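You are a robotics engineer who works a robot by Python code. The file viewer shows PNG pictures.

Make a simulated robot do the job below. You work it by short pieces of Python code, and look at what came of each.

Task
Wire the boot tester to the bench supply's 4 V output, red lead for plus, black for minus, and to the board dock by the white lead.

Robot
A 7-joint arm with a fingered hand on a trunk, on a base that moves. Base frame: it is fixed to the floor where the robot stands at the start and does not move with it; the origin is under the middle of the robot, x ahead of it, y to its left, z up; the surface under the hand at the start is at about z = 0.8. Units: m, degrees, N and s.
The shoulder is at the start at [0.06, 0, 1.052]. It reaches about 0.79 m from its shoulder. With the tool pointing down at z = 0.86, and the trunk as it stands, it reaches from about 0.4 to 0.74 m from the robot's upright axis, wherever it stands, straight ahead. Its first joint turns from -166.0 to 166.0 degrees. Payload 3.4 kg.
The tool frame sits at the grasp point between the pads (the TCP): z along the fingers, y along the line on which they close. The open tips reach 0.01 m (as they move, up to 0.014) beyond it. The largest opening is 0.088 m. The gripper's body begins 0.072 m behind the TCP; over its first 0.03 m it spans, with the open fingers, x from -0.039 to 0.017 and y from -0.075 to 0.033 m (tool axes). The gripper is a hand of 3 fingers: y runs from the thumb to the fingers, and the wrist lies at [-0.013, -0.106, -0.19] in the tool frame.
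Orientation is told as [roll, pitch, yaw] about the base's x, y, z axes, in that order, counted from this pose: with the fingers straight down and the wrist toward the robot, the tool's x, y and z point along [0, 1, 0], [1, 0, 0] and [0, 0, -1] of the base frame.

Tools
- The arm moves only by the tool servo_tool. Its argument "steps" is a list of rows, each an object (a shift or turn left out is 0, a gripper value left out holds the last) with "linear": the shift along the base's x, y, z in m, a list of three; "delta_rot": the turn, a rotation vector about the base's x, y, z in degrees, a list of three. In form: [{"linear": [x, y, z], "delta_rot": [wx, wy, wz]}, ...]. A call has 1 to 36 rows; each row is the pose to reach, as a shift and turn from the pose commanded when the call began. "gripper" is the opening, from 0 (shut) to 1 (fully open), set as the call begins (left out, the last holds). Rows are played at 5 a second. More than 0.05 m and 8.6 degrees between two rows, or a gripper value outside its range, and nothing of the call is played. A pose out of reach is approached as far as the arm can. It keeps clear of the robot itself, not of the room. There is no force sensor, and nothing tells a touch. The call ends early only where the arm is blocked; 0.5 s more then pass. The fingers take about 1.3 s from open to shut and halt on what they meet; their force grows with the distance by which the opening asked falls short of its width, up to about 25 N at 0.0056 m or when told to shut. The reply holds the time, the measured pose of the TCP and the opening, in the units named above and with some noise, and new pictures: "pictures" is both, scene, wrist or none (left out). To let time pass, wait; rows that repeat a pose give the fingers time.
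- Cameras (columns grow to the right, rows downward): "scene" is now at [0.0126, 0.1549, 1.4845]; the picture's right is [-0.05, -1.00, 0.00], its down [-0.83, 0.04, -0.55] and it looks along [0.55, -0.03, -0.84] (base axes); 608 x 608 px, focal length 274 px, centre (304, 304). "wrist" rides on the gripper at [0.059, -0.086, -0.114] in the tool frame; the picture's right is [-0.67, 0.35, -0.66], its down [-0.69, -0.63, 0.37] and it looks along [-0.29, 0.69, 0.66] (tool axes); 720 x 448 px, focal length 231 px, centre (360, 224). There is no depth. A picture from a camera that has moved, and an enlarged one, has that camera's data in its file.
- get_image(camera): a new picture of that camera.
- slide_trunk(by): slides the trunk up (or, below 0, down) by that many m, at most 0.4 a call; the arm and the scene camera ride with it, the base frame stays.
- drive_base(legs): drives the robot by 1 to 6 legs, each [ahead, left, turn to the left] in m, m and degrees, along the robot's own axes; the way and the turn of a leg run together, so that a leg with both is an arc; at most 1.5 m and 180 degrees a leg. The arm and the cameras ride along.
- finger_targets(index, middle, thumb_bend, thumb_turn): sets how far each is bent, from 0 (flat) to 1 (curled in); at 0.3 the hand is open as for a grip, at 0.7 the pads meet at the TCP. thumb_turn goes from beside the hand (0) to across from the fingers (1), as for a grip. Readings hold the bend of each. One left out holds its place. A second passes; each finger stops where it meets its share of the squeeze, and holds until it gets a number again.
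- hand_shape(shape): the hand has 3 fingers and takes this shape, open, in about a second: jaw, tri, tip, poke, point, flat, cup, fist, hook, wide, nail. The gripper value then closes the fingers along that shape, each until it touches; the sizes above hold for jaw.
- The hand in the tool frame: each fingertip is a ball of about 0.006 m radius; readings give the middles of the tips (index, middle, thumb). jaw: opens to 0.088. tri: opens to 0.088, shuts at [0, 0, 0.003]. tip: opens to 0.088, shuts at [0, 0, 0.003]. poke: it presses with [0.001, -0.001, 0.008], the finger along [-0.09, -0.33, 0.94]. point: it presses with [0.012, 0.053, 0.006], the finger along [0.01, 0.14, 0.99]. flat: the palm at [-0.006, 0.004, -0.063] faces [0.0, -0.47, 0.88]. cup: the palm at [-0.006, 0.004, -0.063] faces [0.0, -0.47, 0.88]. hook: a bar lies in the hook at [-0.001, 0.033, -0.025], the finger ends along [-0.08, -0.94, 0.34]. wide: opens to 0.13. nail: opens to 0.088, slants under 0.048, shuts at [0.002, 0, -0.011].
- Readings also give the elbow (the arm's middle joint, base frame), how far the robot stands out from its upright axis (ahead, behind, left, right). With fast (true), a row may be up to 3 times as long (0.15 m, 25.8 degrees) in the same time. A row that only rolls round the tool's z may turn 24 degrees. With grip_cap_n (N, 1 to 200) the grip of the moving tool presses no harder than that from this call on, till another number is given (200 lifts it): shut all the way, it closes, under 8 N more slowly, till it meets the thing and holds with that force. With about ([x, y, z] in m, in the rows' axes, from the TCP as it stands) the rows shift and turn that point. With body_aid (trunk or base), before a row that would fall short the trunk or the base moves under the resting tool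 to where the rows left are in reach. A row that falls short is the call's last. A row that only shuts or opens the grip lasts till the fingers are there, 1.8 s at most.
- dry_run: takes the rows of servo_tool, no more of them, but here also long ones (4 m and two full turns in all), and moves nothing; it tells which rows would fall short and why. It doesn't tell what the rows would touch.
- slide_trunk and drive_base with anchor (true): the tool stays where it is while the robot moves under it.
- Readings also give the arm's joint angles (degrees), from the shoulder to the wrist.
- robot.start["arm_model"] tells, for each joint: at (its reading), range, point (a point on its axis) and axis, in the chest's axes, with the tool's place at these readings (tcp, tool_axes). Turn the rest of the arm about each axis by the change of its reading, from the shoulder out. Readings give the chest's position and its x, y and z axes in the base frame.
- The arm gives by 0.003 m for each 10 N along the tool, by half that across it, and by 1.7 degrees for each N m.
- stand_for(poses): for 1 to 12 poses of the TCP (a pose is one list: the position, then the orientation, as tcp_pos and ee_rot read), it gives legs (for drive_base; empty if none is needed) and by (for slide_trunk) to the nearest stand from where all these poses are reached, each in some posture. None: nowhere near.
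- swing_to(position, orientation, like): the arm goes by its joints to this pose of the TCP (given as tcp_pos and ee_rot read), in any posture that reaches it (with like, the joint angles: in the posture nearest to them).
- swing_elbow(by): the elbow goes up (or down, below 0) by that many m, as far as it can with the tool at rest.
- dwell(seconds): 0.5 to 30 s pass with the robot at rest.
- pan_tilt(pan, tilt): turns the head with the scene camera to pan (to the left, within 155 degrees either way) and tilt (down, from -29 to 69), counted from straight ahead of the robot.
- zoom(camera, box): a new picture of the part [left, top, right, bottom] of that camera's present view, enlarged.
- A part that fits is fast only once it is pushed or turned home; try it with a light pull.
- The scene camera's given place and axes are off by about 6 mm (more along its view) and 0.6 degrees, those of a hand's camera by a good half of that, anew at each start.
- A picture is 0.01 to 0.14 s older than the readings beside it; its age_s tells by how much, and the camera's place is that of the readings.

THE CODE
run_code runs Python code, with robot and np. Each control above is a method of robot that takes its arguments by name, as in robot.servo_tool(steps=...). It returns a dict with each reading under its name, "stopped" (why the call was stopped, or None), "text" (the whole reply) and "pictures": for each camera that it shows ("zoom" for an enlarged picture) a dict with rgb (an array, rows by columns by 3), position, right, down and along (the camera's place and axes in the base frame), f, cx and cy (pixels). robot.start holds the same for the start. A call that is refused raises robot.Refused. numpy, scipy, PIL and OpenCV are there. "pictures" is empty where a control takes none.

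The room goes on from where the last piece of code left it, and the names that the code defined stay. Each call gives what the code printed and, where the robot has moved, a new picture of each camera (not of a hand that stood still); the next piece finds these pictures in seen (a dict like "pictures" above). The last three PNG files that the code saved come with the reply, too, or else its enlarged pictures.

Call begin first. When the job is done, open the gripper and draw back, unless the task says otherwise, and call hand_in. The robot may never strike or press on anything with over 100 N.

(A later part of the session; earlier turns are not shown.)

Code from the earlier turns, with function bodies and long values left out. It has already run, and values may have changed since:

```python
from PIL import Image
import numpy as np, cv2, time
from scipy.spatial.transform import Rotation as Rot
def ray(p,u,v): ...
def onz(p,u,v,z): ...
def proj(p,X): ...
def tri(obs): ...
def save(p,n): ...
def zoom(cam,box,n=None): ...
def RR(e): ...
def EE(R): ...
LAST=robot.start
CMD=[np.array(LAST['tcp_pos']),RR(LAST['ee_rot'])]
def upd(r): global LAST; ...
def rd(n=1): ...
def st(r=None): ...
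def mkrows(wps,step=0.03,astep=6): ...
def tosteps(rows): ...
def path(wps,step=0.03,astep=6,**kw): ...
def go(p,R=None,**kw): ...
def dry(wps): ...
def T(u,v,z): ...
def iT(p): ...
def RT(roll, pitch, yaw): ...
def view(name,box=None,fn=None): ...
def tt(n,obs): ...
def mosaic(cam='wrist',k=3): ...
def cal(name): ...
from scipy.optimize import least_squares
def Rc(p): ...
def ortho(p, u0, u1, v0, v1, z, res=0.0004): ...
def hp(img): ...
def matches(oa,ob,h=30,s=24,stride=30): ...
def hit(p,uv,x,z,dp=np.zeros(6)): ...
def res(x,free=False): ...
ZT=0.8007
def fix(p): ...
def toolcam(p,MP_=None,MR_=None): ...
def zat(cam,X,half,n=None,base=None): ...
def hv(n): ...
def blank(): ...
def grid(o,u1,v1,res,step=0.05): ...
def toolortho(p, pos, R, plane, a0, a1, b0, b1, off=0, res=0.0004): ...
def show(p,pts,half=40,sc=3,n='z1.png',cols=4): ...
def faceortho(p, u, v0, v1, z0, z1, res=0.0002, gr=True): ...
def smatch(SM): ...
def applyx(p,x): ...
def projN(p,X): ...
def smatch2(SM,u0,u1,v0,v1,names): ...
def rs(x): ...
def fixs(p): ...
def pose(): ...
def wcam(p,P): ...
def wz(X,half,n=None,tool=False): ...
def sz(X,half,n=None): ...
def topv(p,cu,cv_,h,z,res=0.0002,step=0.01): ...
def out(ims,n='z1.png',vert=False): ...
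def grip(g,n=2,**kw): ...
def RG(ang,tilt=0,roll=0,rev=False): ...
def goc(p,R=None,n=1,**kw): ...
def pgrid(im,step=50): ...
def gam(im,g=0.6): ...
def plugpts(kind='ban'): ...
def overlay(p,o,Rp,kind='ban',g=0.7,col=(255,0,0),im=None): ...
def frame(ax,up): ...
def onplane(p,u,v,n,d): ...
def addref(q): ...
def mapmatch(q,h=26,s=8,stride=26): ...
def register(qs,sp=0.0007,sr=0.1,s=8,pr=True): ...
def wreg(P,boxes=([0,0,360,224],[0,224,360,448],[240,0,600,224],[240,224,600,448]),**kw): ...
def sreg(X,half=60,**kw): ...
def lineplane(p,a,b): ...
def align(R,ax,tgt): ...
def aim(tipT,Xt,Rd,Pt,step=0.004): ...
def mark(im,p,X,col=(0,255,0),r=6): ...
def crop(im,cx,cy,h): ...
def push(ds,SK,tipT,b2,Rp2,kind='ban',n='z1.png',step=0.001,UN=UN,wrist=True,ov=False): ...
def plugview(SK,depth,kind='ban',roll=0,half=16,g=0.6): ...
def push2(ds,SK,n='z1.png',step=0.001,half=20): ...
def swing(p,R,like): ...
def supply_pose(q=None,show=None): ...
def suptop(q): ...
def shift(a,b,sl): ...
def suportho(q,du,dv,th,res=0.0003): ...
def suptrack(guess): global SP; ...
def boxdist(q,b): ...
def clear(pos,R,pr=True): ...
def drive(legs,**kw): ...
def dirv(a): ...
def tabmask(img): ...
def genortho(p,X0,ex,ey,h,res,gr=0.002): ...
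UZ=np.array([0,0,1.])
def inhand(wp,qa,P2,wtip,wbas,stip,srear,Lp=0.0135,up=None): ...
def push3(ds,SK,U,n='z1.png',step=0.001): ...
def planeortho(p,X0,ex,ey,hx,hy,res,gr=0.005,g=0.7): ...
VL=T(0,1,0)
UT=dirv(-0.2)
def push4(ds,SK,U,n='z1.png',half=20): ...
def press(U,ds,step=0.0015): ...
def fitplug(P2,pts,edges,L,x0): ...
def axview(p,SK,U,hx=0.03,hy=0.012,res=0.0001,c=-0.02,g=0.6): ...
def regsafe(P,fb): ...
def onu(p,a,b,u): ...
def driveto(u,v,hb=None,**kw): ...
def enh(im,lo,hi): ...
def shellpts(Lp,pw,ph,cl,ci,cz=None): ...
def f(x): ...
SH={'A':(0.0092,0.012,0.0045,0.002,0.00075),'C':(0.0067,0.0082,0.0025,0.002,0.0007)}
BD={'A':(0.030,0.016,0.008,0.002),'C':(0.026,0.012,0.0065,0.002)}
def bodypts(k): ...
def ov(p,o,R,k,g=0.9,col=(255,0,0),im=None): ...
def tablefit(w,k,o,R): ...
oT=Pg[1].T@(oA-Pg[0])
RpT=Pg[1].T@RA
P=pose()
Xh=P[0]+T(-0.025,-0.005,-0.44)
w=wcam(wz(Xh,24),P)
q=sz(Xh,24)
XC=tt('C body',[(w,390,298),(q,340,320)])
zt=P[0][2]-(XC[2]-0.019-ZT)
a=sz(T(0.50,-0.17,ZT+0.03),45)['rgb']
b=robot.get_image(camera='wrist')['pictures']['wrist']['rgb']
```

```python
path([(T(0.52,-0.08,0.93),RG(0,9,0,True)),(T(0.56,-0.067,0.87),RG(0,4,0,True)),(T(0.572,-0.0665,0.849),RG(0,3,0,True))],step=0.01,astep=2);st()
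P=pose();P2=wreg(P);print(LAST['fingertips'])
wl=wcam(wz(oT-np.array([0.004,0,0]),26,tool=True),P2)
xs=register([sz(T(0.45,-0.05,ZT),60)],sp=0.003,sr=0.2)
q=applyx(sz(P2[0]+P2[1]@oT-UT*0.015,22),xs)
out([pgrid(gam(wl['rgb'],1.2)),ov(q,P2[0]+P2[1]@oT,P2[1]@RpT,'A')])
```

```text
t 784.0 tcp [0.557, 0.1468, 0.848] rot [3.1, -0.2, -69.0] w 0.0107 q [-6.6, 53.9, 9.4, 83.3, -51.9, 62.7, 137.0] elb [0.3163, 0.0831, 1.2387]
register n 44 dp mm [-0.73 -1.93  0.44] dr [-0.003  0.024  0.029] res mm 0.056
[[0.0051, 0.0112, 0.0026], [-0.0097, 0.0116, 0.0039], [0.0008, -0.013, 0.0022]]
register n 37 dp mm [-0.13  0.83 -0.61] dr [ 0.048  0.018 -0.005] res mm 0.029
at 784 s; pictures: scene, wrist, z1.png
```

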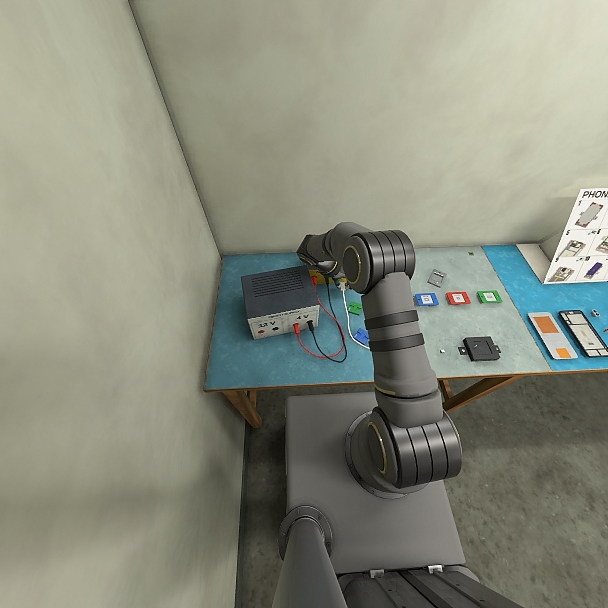

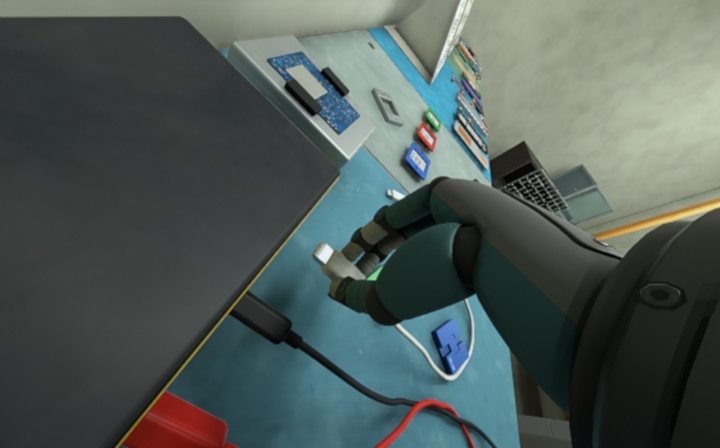

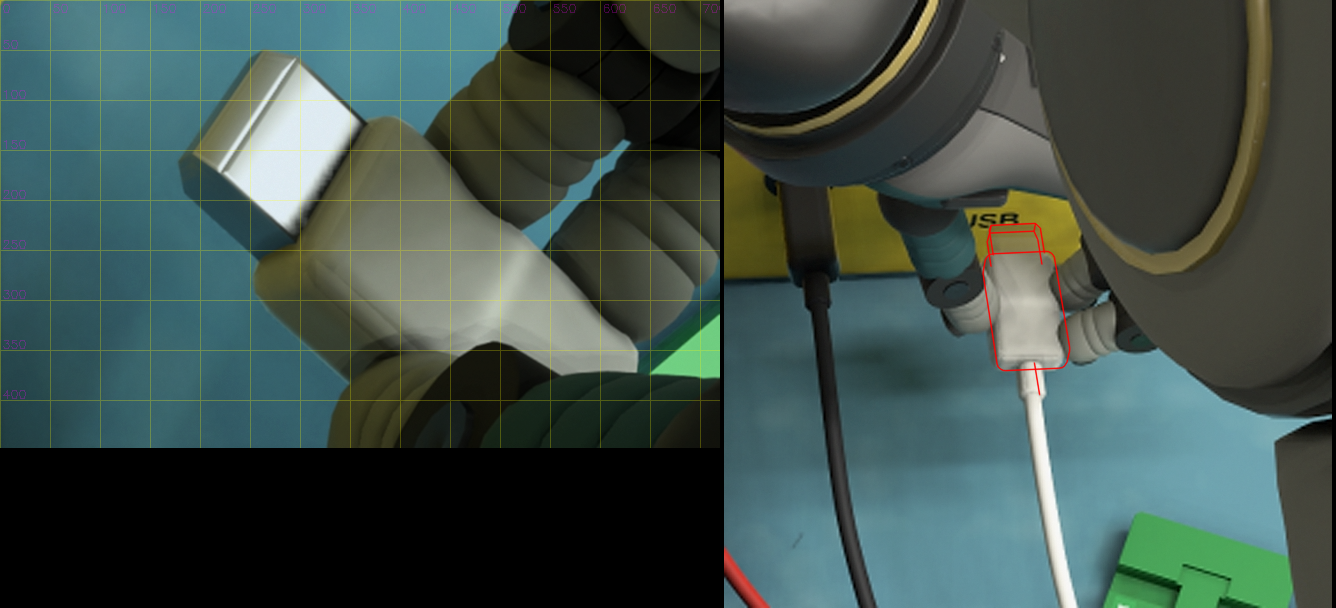

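```python
from scipy.ndimage import map_coordinates,gaussian_filter
def hull(p,pts): return cv2.convexHull(projN(p,pts).astype(np.float32))[:,0].astype(float)
def sdist(h,Q):
    a=h;b=np.roll(h,-1,0);e=b-a;L=np.linalg.norm(e,axis=1);k=L>1e-6;a,e,L=a[k],e[k],L[k]
    n=np.c_[e[:,1],-e[:,0]]/L[:,None];n*=np.sign(((a-h.mean(0))*n).sum(1))[:,None]
    return ((Q[:,None]-a[None])*n[None]).sum(2).max(1)
_c=np.radians(np.arange(0,360,15))
def partpts(k,part):
    if part=='body': return bodypts(k)
    if part=='shell': return np.array(list(shellpts(*SH[k]).values()))
    L=BD[k][0];return np.array([[x,0.00305*np.cos(a),0.00305*np.sin(a)] for x in (-L-0.0005,-L-0.008) for a in _c])
def fit6(k,P2,oT,RpT,verts=(),sil=(),sp=0.003,sr=8,pr=True):
    """verts: (picture,{name:px},sigma px); sil: (picture,part,px array,sigma px)"""
    S_=shellpts(*SH[k])
    def mk(x): return oT+x[:3],RpT@Rot.from_rotvec(x[3:]).as_matrix()
    def f(x):
        o,R=mk(x);o,R=P2[0]+P2[1]@o,P2[1]@R;r=[]
        for p,d,sg in verts:
            for n,v in d.items(): r+=list((proj(p,o+R@S_[n])-v)/sg)
        for p,part,Q,sg in sil: r+=list(sdist(hull(p,partpts(k,part)@R.T+o),np.array(Q,float))/sg)
        return np.r_[r,x[:3]/sp,np.degrees(x[3:])/sr]
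    z=least_squares(f,np.zeros(6),x_scale=[1e-3]*3+[0.02]*3,loss='soft_l1',diff_step=None,jac=lambda x:np.array([(f(x+e)-f(x-e))/(2*e.sum()) for e in np.diag([5e-5]*3+[2e-3]*3)]).T)
    o,R=mk(z.x);sd=np.sqrt(np.diag(np.linalg.inv(z.jac.T@z.jac)))
    if pr: print('oT',np.round(o*1000,2),'d rot (roll,pitch,yaw)',np.round(np.degrees(z.x[3:]),1),'sd',np.round(sd[:3]*1000,2),np.round(np.degrees(sd[3:]),1),'rms',round(float(np.sqrt(np.mean(z.fun**2))),2))
    return o,R
def edgepts(p,k,part,o,R,rng=8,ds=8,skip=None,thr=4):
    h=hull(p,partpts(k,part)@R.T+o);hh=np.r_[h,h[:1]];s=np.r_[0,np.cumsum(np.linalg.norm(np.diff(hh,axis=0),axis=1))]
    t=np.arange(0,s[-1],ds);I=lambda t:np.c_[np.interp(t%s[-1],s,hh[:,0]),np.interp(t%s[-1],s,hh[:,1])]
    C=I(t);tg=I(t+2)-I(t-2);N=np.c_[tg[:,1],-tg[:,0]]/np.linalg.norm(tg,axis=1)[:,None]
    im=gaussian_filter(gam(p['rgb'],0.8).astype(float),(1,1,0));Q=[];rr=np.arange(-rng,rng+0.01,0.25)
    for c,n in zip(C,N):
        if skip and skip(c): continue
        if not(rng<c[0]<im.shape[1]-rng and rng<c[1]<im.shape[0]-rng): continue
        L=c+rr[:,None]*n-0.5;v=np.array([map_coordinates(im[...,j],[L[:,1],L[:,0]],order=1) for j in range(3)])
        g=np.linalg.norm(v[:,4:]-v[:,:-4],axis=0);i=g.argmax()
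        if g[i]>thr and 0<i<len(g)-1: Q.append(c+rr[i+2]*n)
    return np.array(Q)
def dots(im,Q,col=(0,255,0)):
    for c in Q: cv2.circle(im,(int(round(c[0]-0.5)),int(round(c[1]-0.5))),1,col,-1)
    return im
q=applyx(sz(P2[0]+P2[1]@oT-UT*0.015,16),xs)
vw={'nTL':(193,153),'nTR':(261,51),'nBL':(179,165),'cTR':(298,57),'cTL':(218,174),'cBL':(184,197),'bTL':(298,240),'bTR':(367,124)}
o1,R1=fit6('A',P2,oT,RpT,verts=[(wl,vw,2)],sp=0.001)
W=lambda o,R:(P2[0]+P2[1]@o,P2[1]@R)
out([ov(wl,*W(o1,R1),'A',g=0.8),pgrid(ov(q,*W(o1,R1),'A'))])
```

```text
oT [15.52 -1.26  5.68] d rot (roll,pitch,yaw) [ 3.3  1.5 -1.4] sd [0.25 0.53 0.73] [1.2 1.5 0.7] rms 0.91
at 784 s; pictures: z1.png
```

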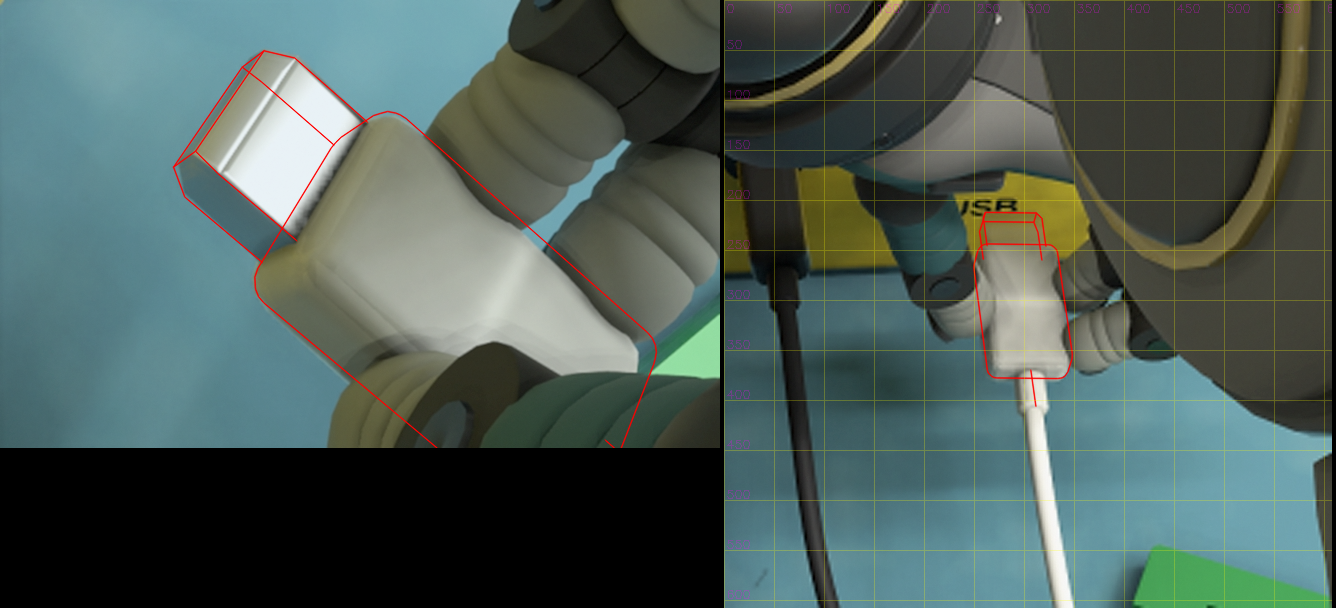

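```python
def refine(k,P2,o1,R1,verts,specs,n=2,**kw):
    for it in range(n):
        Ow,Rw=P2[0]+P2[1]@o1,P2[1]@R1;sil=[]
        for p,part,skip,rng,sg in specs:
            Q=edgepts(p,k,part,Ow,Rw,rng=rng,ds=5,skip=skip)
            if len(Q): sil.append((p,part,Q,sg))
        o1,R1=fit6(k,P2,o1,R1,verts=verts,sil=sil+kw.get('extra',[]),sp=0.003)
    return o1,R1,sil
specs=[(wl,'body',lambda c:not((c[0]<330 and c[1]>265) or (375<c[0]<425 and c[1]<140)),8,3),
       (q,'body',lambda c:not(c[1]>350 and not 288<c[0]<326),5,1.5),
       (q,'shell',lambda c:c[1]>240,4,2),
       (q,'relief',lambda c:not(385<c[1]<405),4,1.5)]
o2,R2,sil=refine('A',P2,o1,R1,[(wl,vw,2)],specs,extra=[(wl,'body',[(628,335),(636,348),(638,362)],3)])
a=ov(wl,*W(o2,R2),'A',g=0.8);b=ov(q,*W(o2,R2),'A')
for p,part,Q,sg in sil: dots(a if p is wl else b,Q)
b=cv2.resize(b[180:430,200:420],None,fx=2.4,fy=2.4,interpolation=cv2.INTER_CUBIC)
out([a,b]);Ow,Rw=W(o2,R2);print(iT(Ow),iT(Rw[:,0]),iT(Rw[:,1]))
```

```text
oT [15.63 -1.51  5.55] d rot (roll,pitch,yaw) [ 1.5 -2.8  0.3] sd [0.07 0.09 0.13] [0.8 0.5 0.3] rms 1.08
oT [15.64 -1.58  5.43] d rot (roll,pitch,yaw) [-0.  -0.1 -0.2] sd [0.06 0.08 0.12] [0.8 0.5 0.3] rms 0.83
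[ 0.588  -0.0667  0.8441] [ 0.9987 -0.0277  0.043 ] [0.0241 0.9964 0.0811]
at 784 s; pictures: z1.png
```

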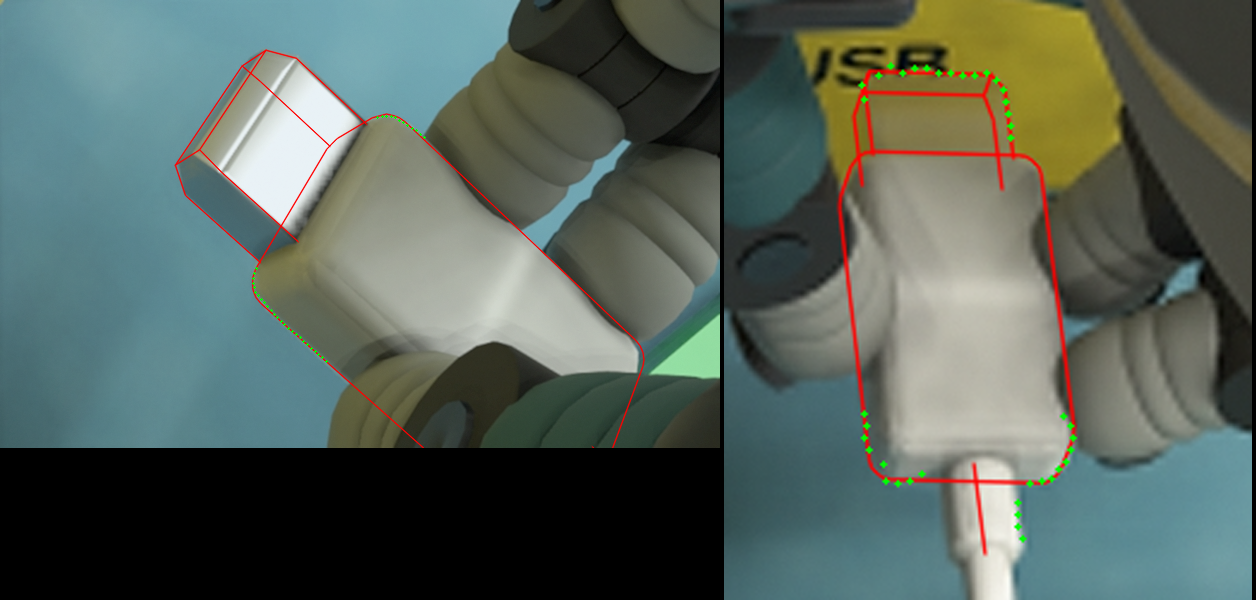

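```python
Xr=Ow-Rw[:,0]*0.0294
a=planeortho(q,Xr,-VL,UZ,0.016,0.016,0.00005,gr=0.002,g=1.0)
b=planeortho(q,Ow+UZ*0.004-Rw[:,0]*0.012,-VL,UT,0.014,0.028,0.0001,gr=0.005,g=1.0)
c=planeortho(wl,Ow+UZ*0.00225,-VL,UT,0.012,0.014,0.00005,gr=0.002,g=0.8)
out([a,b,c])
```

```text
at 784 s; pictures: z1.png
```

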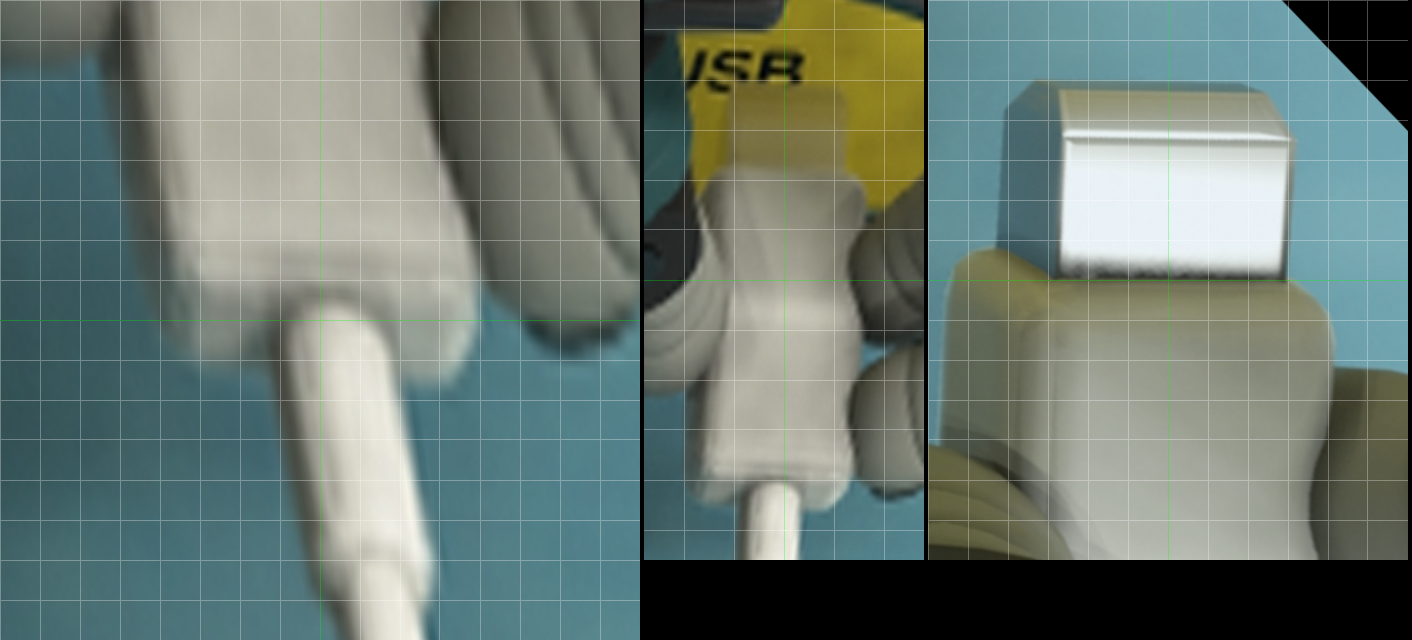

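```python
oT,RpT=o2,R2
TUr=T(0.616,-0.0663,0.8422);Rdes=frame(UT,UZ)
noseT=oT+RpT[:,0]*SH['A'][0]
Rd=Rdes@RpT.T;print(EE(Rd),clear(TUr-Rd@oT,Rd,False))
aim(noseT,TUr-UT*0.010,Rd,P2)
P=pose();P2=wreg(P)
aim(noseT,TUr-UT*0.004,Rd,P2,step=0.002)
P=pose();P2=wreg(P);Ow,Rw=W(oT,RpT);print('nose err',iT(P2[0]+P2[1]@noseT-TUr),iT(Rw[:,0]),iT(Rw[:,1]))
wl=wcam(wz(oT-np.array([0.004,0,0]),26,tool=True),P2);q=applyx(sz(Ow-UT*0.012,16),xs)
out([ov(wl,Ow,Rw,'A',g=0.8),mark(ov(q,Ow,Rw,'A'),q,TUr)])
```

```text
[  0.5084  -4.831  -67.5781] {'supply': (0.041, 'lk'), 'tester': (0.001, 'pip1'), 'dock': (0.045, 'pip1'), 'reach': 0.509}
register n 46 dp mm [-0.37 -1.22 -0.35] dr [-0.022 -0.011 -0.086] res mm 0.066
register n 45 dp mm [-0.13 -1.78  0.57] dr [-0.047  0.085 -0.05 ] res mm 0.085
nose err [-0.0039 -0.0001 -0.0004] [ 1.     -0.0011  0.0008] [ 0.0011  1.     -0.0031]
at 788 s; pictures: scene, wrist, z1.png
```

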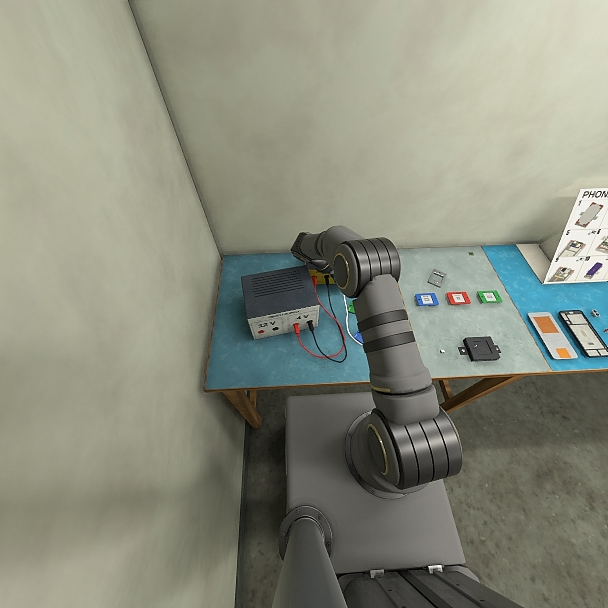

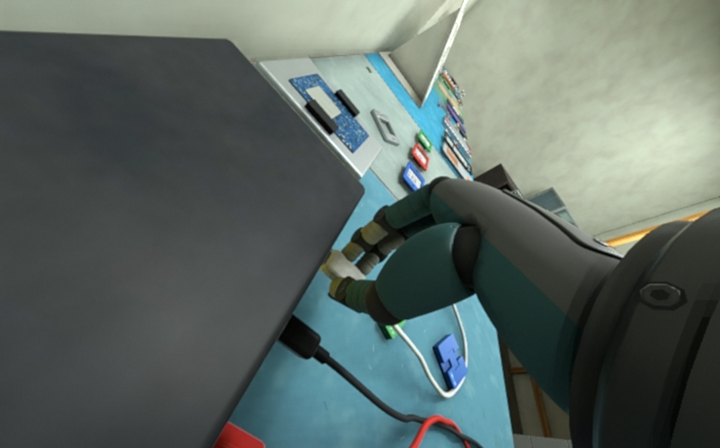

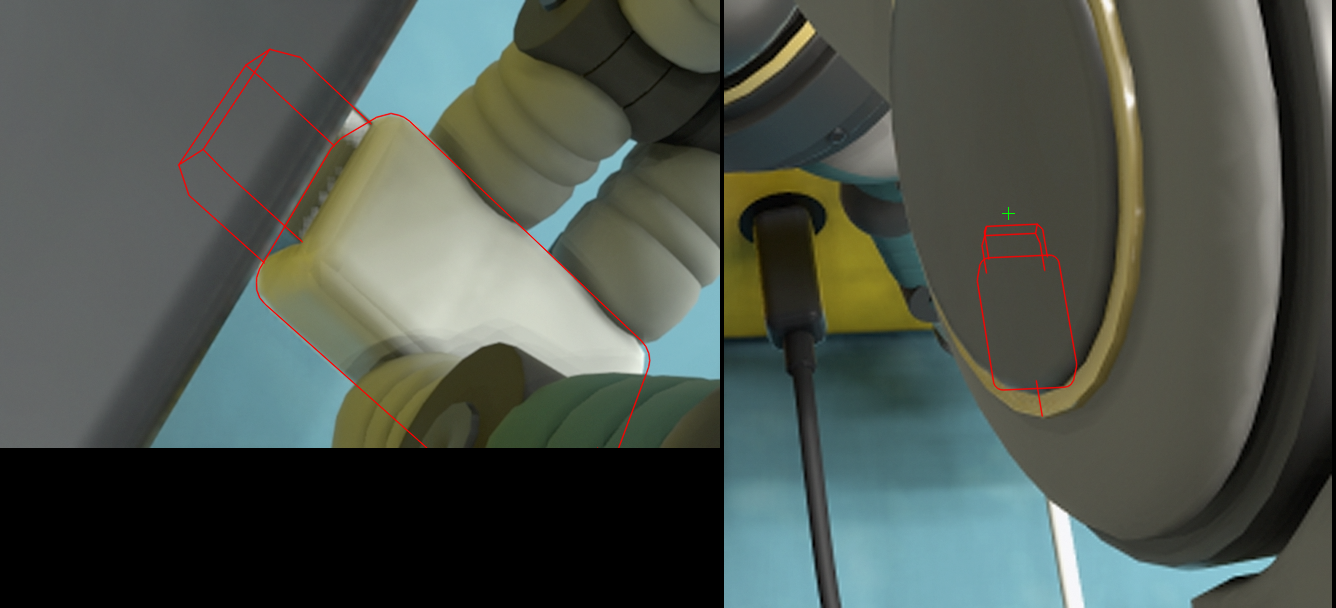

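```python
go(CMD[0]-UT*0.003,step=0.002)
r=upd(robot.swing_elbow(by=-0.015));st();print(iT(np.array(LAST['elbow'])))
P=pose();print(iT(P[0]-CMD[0]));P2=wreg(P);Ow,Rw=W(oT,RpT);print('nose err',iT(P2[0]+P2[1]@noseT-TUr),iT(Rw[:,0]),iT(Rw[:,1]))
xs=register([sz(T(0.45,-0.05,ZT),60)],sp=0.003,sr=0.2)
wl=wcam(wz(oT-np.array([0.004,0,0]),26,tool=True),P2);q=applyx(sz(Ow-UT*0.012,16),xs)
out([ov(wl,Ow,Rw,'A',g=0.8),mark(ov(q,Ow,Rw,'A'),q,TUr)])
```

```text
t 789.7 tcp [0.5698, 0.151, 0.8474] rot [0.7, -5.1, -67.4] w 0.0104 q [3.2, 62.5, 27.3, 75.2, -68.5, 77.1, 138.2] elb [0.341, 0.0603, 1.2054]
[ 0.3396 -0.0677  1.2054]
[0.0006 0.0002 0.0005]
register n 44 dp mm [-0.24 -1.49  0.24] dr [-0.031  0.045 -0.062] res mm 0.07
nose err [-0.0063 -0.0004 -0.0001] [ 1.     -0.0004  0.0011] [ 0.0004  1.     -0.0027]
register n 49 dp mm [ 1.11  1.7  -0.04] dr [-0.047  0.079 -0.031] res mm 0.048
at 790 s; pictures: scene, wrist, z1.png
```

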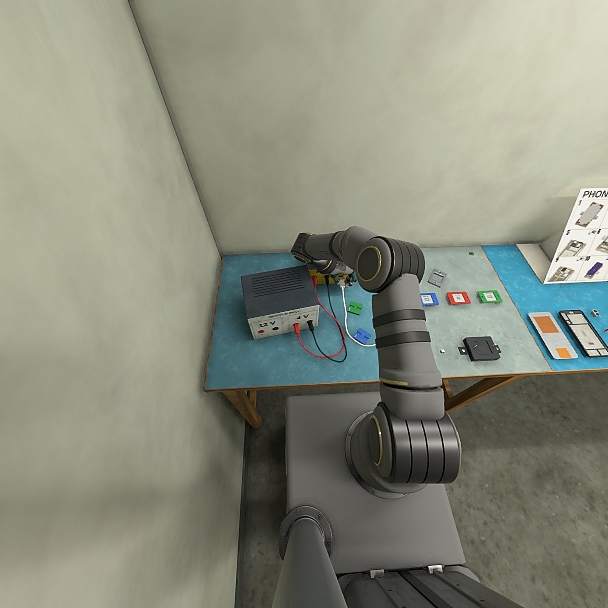

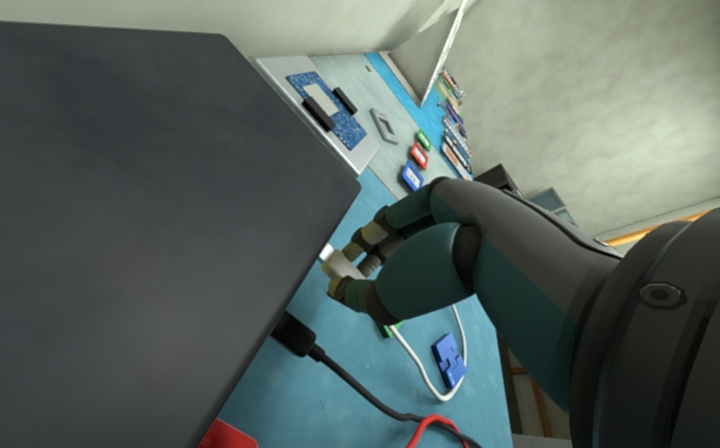

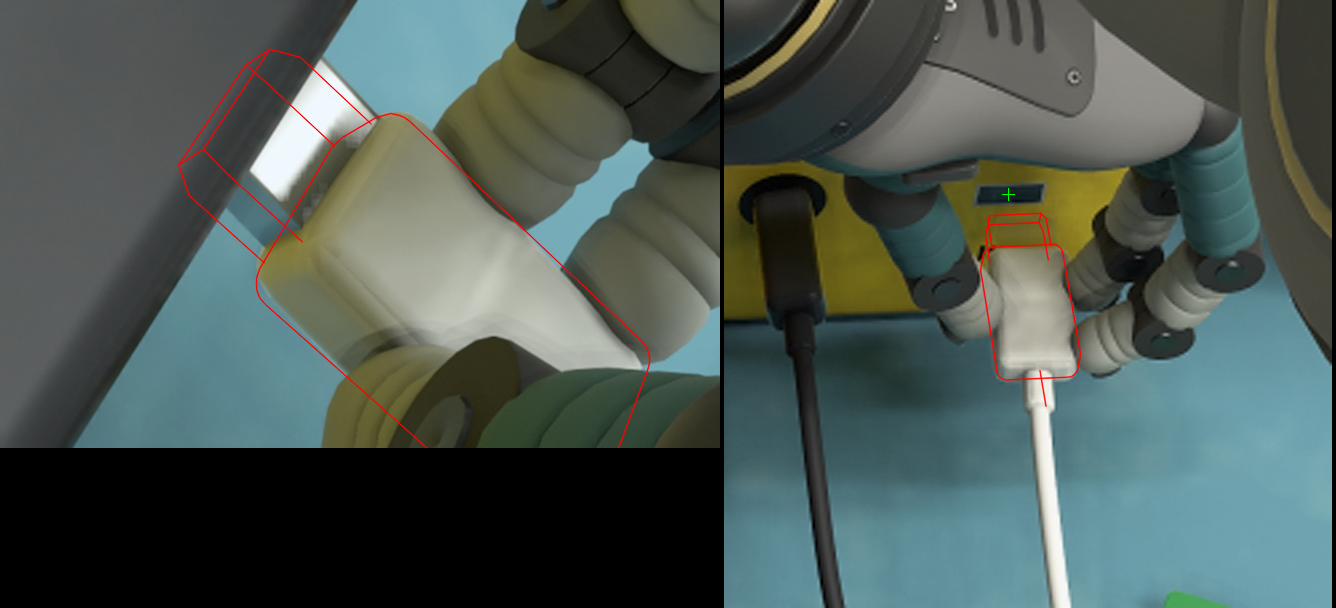

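```python
vw={'bTR':(379,118),'bTL':(303,235)}
specs=[(wl,'body',lambda c:not((c[0]<330 and c[1]>265) or (385<c[0]<425 and c[1]<140)),10,3),
       (wl,'shell',lambda c:not((335<c[0]<365 and c[1]<120 and c[1]>60) or (232<c[0]<255 and c[1]>215)),12,3),
       (q,'body',lambda c:not(c[1]>352 and not 298<c[0]<336),5,1.5),
       (q,'relief',lambda c:not(385<c[1]<405),4,1.5)]
o2,R2,sil=refine('A',P2,oT,RpT,[(wl,vw,2)],specs,extra=[(wl,'body',[(625,335),(637,353)],4)])
a=ov(wl,*W(o2,R2),'A',g=0.8);b=ov(q,*W(o2,R2),'A')
for p,part,Q,sg in sil: dots(a if p is wl else b,Q)
b=cv2.resize(b[170:420,200:420],None,fx=2.4,fy=2.4,interpolation=cv2.INTER_CUBIC)
out([a,b]);Ow,Rw=W(o2,R2);print(iT(Ow+Rw[:,0]*0.0092-TUr),iT(Rw[:,0]),iT(Rw[:,1]))
```

```text
oT [15.58 -0.87  5.4 ] d rot (roll,pitch,yaw) [-0.3 -1.5 -1.7] sd [0.15 0.27 0.41] [1.2 1.3 0.7] rms 0.81
oT [15.55 -0.72  5.52] d rot (roll,pitch,yaw) [ 0.7 -0.1 -0.5] sd [0.14 0.3  0.43] [1.  1.2 0.9] rms 0.75
[-0.0064 -0.0016  0.0001] [ 0.9989 -0.0378  0.0282] [0.0377 0.9993 0.0039]
at 790 s; pictures: z1.png
```

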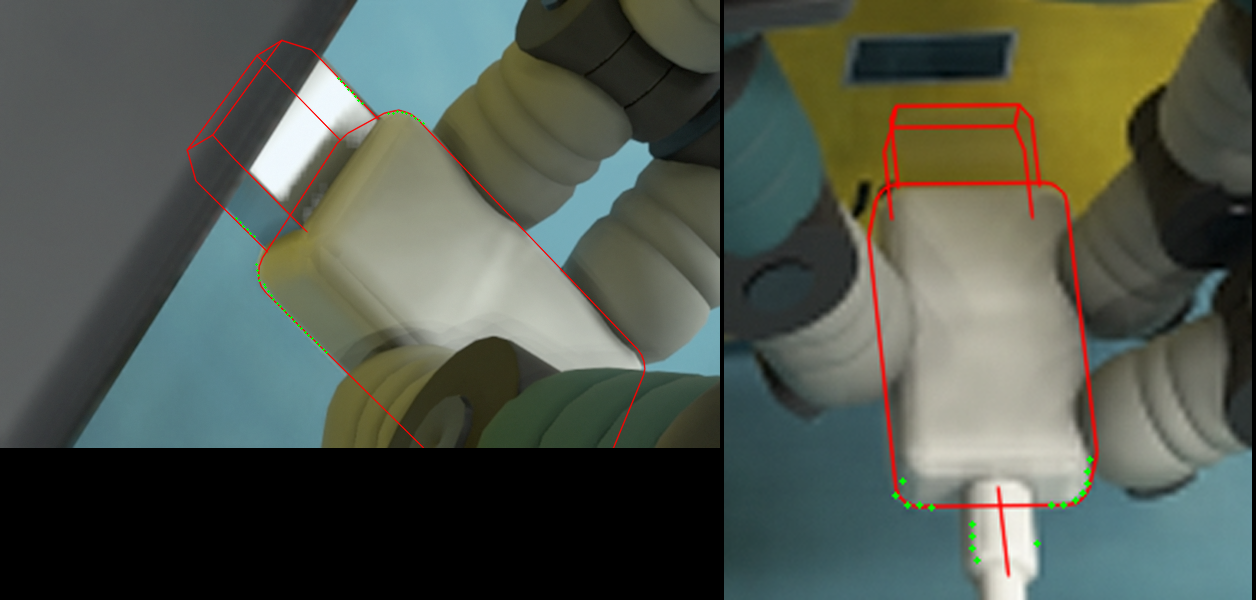

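```python
grip(0,3,grip_cap_n=25)
ims=[]
for i in range(3):
    P=pose();print(LAST['fingertips'],LAST['gripper_width'])
    wl=wcam(wz(oT-np.array([0.004,0,0]),26,tool=True),P);ims.append(ov(wl,P[0]+P[1]@o2,P[1]@R2,'A',g=0.8)[:,200:680])
out(ims)
```

```text
[[0.0059, 0.0102, 0.0037], [-0.0104, 0.0105, 0.004], [-0.0004, -0.0132, 0.0016]] 0.0084
[[0.0059, 0.0102, 0.0037], [-0.0104, 0.0105, 0.004], [-0.0004, -0.0132, 0.0016]] 0.0084
[[0.0059, 0.0102, 0.0037], [-0.0104, 0.0105, 0.004], [-0.0004, -0.0132, 0.0016]] 0.0084
at 793 s; pictures: scene, wrist, z1.png
```

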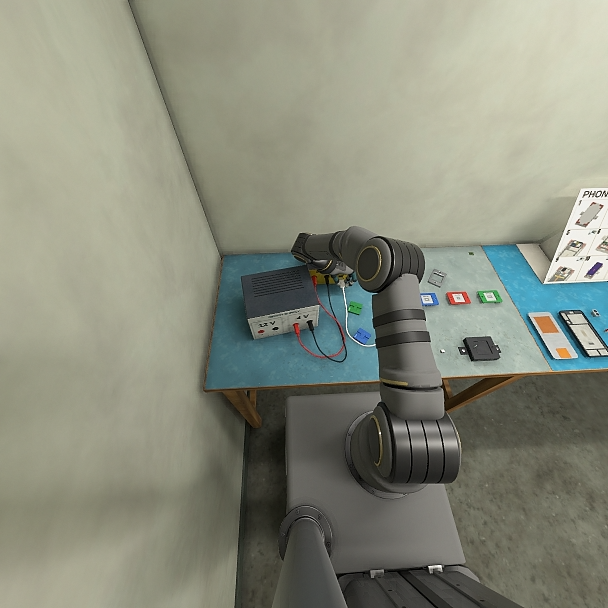

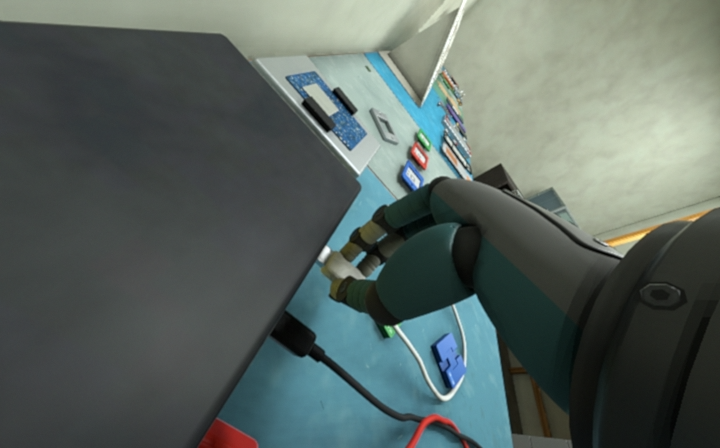

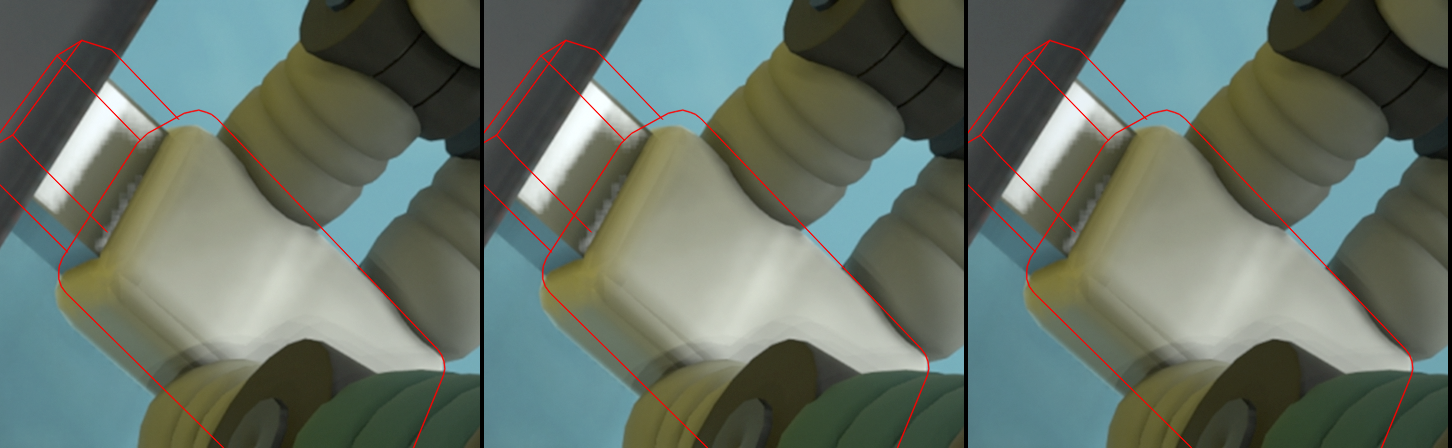

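```python
P=pose();P2=wreg(P)
wl=wcam(wz(oT-np.array([0.004,0,0]),26,tool=True),P2);q=applyx(sz(Ow-UT*0.012,16),xs)
vw={'bTR':(368,133),'bTL':(297,256)}
ex=[(wl,'body',[(625,340),(640,355),(257,288),(262,308),(300,343),(340,378),(390,126),(410,133)],3),(wl,'shell',[(310,82),(345,113),(213,222),(250,252)],3)]
o3,R3=fit6('A',P2,o2,R2,verts=[(wl,vw,2)],sil=ex,sp=0.001)
specs=[(wl,'body',lambda c:not((c[0]<330 and c[1]>275) or (375<c[0]<415 and c[1]<140)),6,3),
       (wl,'shell',lambda c:not((315<c[0]<355 and c[1]<130 and c[1]>80) or (218<c[0]<255 and c[1]>220)),6,3),
       (q,'body',lambda c:not(c[1]>352 and not 292<c[0]<332),5,1.5),
       (q,'relief',lambda c:not(385<c[1]<405),4,1.5)]
o2,R2,sil=refine('A',P2,o3,R3,[(wl,vw,2)],specs,extra=[(wl,'body',[(625,340),(640,355)],4)])
a=ov(wl,*W(o2,R2),'A',g=0.8);b=ov(q,*W(o2,R2),'A')
for p,part,Q,sg in sil: dots(a if p is wl else b,Q)
mark(b,q,TUr)
b=cv2.resize(b[170:420,200:420],None,fx=2.4,fy=2.4,interpolation=cv2.INTER_CUBIC)
out([a,b]);Ow,Rw=W(o2,R2);print(iT(Ow+Rw[:,0]*0.0092-TUr),iT(Rw[:,0]),iT(Rw[:,1]))
Image.fromarray(planeortho(q,Ow+UZ*0.002-Rw[:,0]*0.008,-VL,UT,0.014,0.030,0.0001,gr=0.005,g=1.0)).save('z2.png')
```

```text
register n 43 dp mm [-0.46 -1.37  0.21] dr [-0.003  0.036 -0.071] res mm 0.082
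oT [14.64 -0.86  7.52] d rot (roll,pitch,yaw) [-1.3  0.8  2.8] sd [0.4  0.73 1.08] [2.3 1.5 1.5] rms 0.94
oT [14.65 -1.33  7.2 ] d rot (roll,pitch,yaw) [0.3 1.1 0.2] sd [0.17 0.29 0.44] [1.1 1.1 0.6] rms 0.77
oT [14.99 -1.91  6.35] d rot (roll,pitch,yaw) [ 1.2 -0.2  0.4] sd [0.17 0.27 0.41] [1.1 1.2 0.7] rms 0.58
[-0.0071  0.0002 -0.0011] [ 0.9998  0.0212 -0.0028] [-0.0212  0.9998  0.0059]
at 793 s; pictures: scene, wrist, z1.png, z2.png
```

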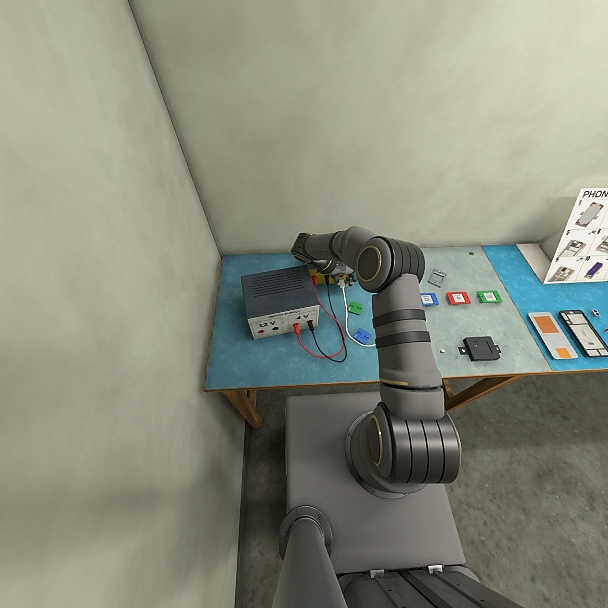

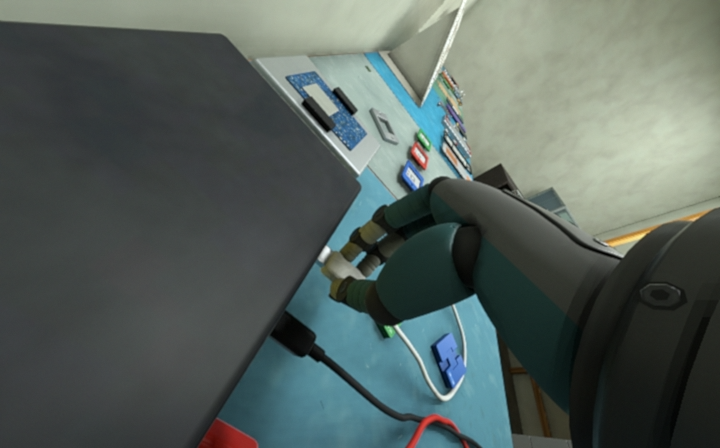

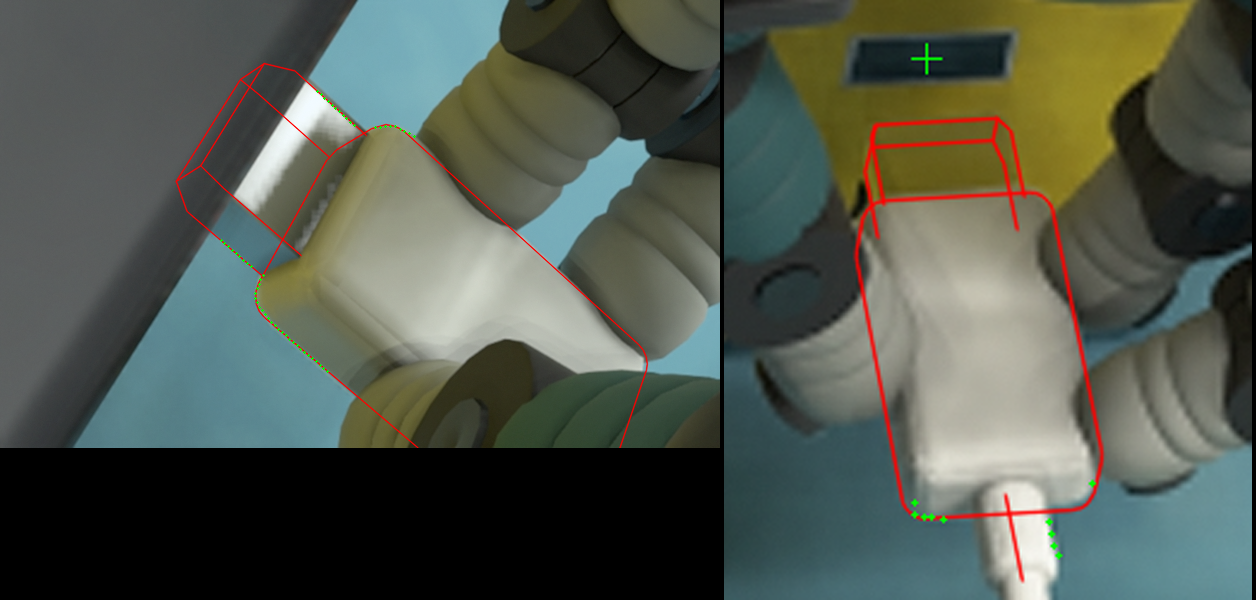

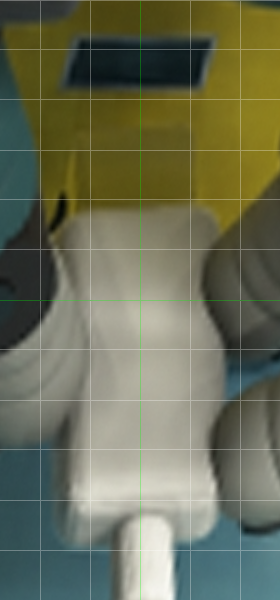

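```python
oT=o2+np.array([0.0001,-0.0003,-0.0005]);RpT=R2
TUr=T(0.616,-0.0665,0.8422)
noseT=oT+RpT[:,0]*SH['A'][0];Rd=Rdes@RpT.T
aim(noseT,TUr-UT*0.003,Rd,P2,step=0.002)
P=pose();P2=wreg(P);print('nose err',iT(P2[0]+P2[1]@noseT-TUr))
def look(k,SK,tag=''):
    global P,P2,q
    P2=wreg(P,pr=False);Ow,Rw=W(oT,RpT);print('   nose',iT(Ow+Rw[:,0]*SH[k][0]-SK),tag)
    q=applyx(sz(SK-UT*0.018,16),xs)
    return planeortho(q,SK+UZ*0.002-UT*0.018,-VL,UT,0.014,0.028,0.0001,gr=0.005,g=0.9)
ims=[look('A',TUr)]
for d in [0.002,0.002,0.002]:
    P=press(UT,[d],step=0.001);ims.append(look('A',TUr))
out(ims)
```

```text
register n 11 dp mm [-0.97 -1.85  1.05] dr [ 0.022 -0.025 -0.108] res mm 0.063
nose err [-0.0033 -0.0002 -0.0007]
   nose [-0.0034 -0.0003 -0.0007] 
adv 0.002 err along 0.0011 [ 0.0011  0.0007 -0.0002] 0.0085 [0.66, 0.65, 0.64, 1.0]
   nose [-0.0008  0.0005 -0.0001] 
adv 0.002 err along -0.0006 [-0.0006 -0.      0.0012] 0.0085 [0.66, 0.65, 0.64, 1.0]
   nose [ 0.0003 -0.0002 -0.0003] 
adv 0.002 err along 0.0 [ 0.     -0.0006  0.0009] 0.0084 [0.66, 0.65, 0.64, 1.0]
   nose [ 0.002  -0.0007 -0.0003]
at 798 s; pictures: scene, wrist, z1.png
```

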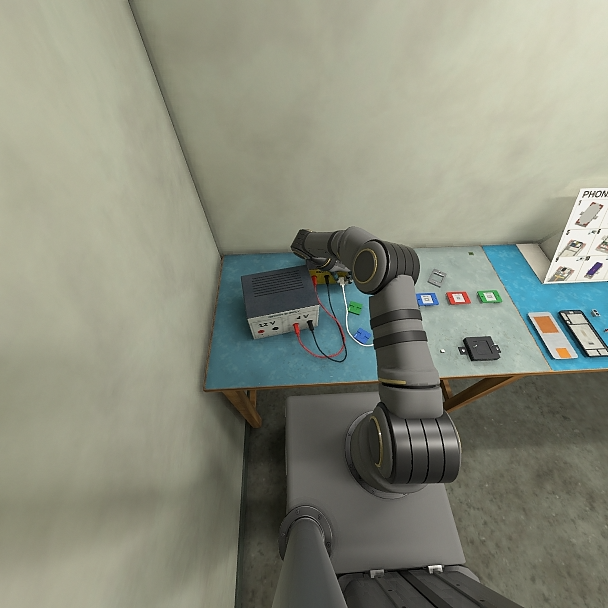

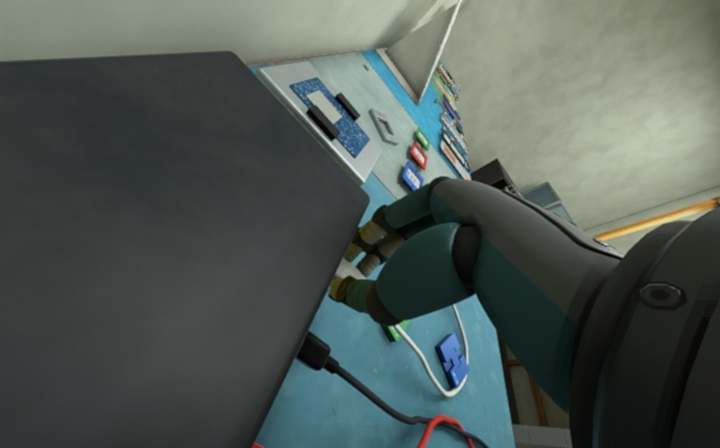

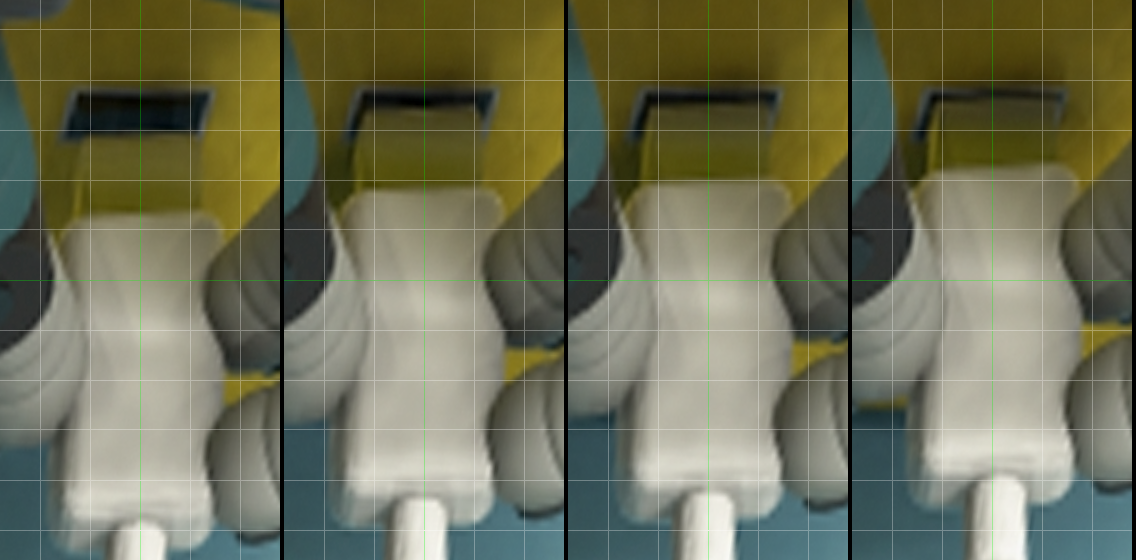

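```python
go(CMD[0]+VL*0.0005,step=0.001)
ims=[]
for d in [0.002,0.002,0.002,0.002]:
    P=press(UT,[d],step=0.001);ims.append(look('A',TUr))
    if (P[0]-CMD[0])@UT<-0.0045: break
out(ims)
```

```text
adv 0.002 err along -0.0023 [-0.0023 -0.0001 -0.0005] 0.0088 [0.66, 0.65, 0.63, 1.0]
   nose [ 0.0029 -0.0003 -0.0007] 
adv 0.002 err along -0.0023 [-0.0023 -0.0006 -0.0001] 0.0088 [0.66, 0.65, 0.63, 1.0]
   nose [ 0.0046 -0.0002  0.0001] 
adv 0.002 err along -0.0029 [-0.0029  0.0001  0.0001] 0.0082 [0.66, 0.65, 0.63, 1.0]
   nose [ 0.0056 -0.      0.    ] 
adv 0.002 err along -0.0021 [-0.0021 -0.      0.0009] 0.0082 [0.66, 0.65, 0.63, 1.0]
   nose [0.0078 0.0002 0.0001]
at 804 s; pictures: scene, wrist, z1.png
```

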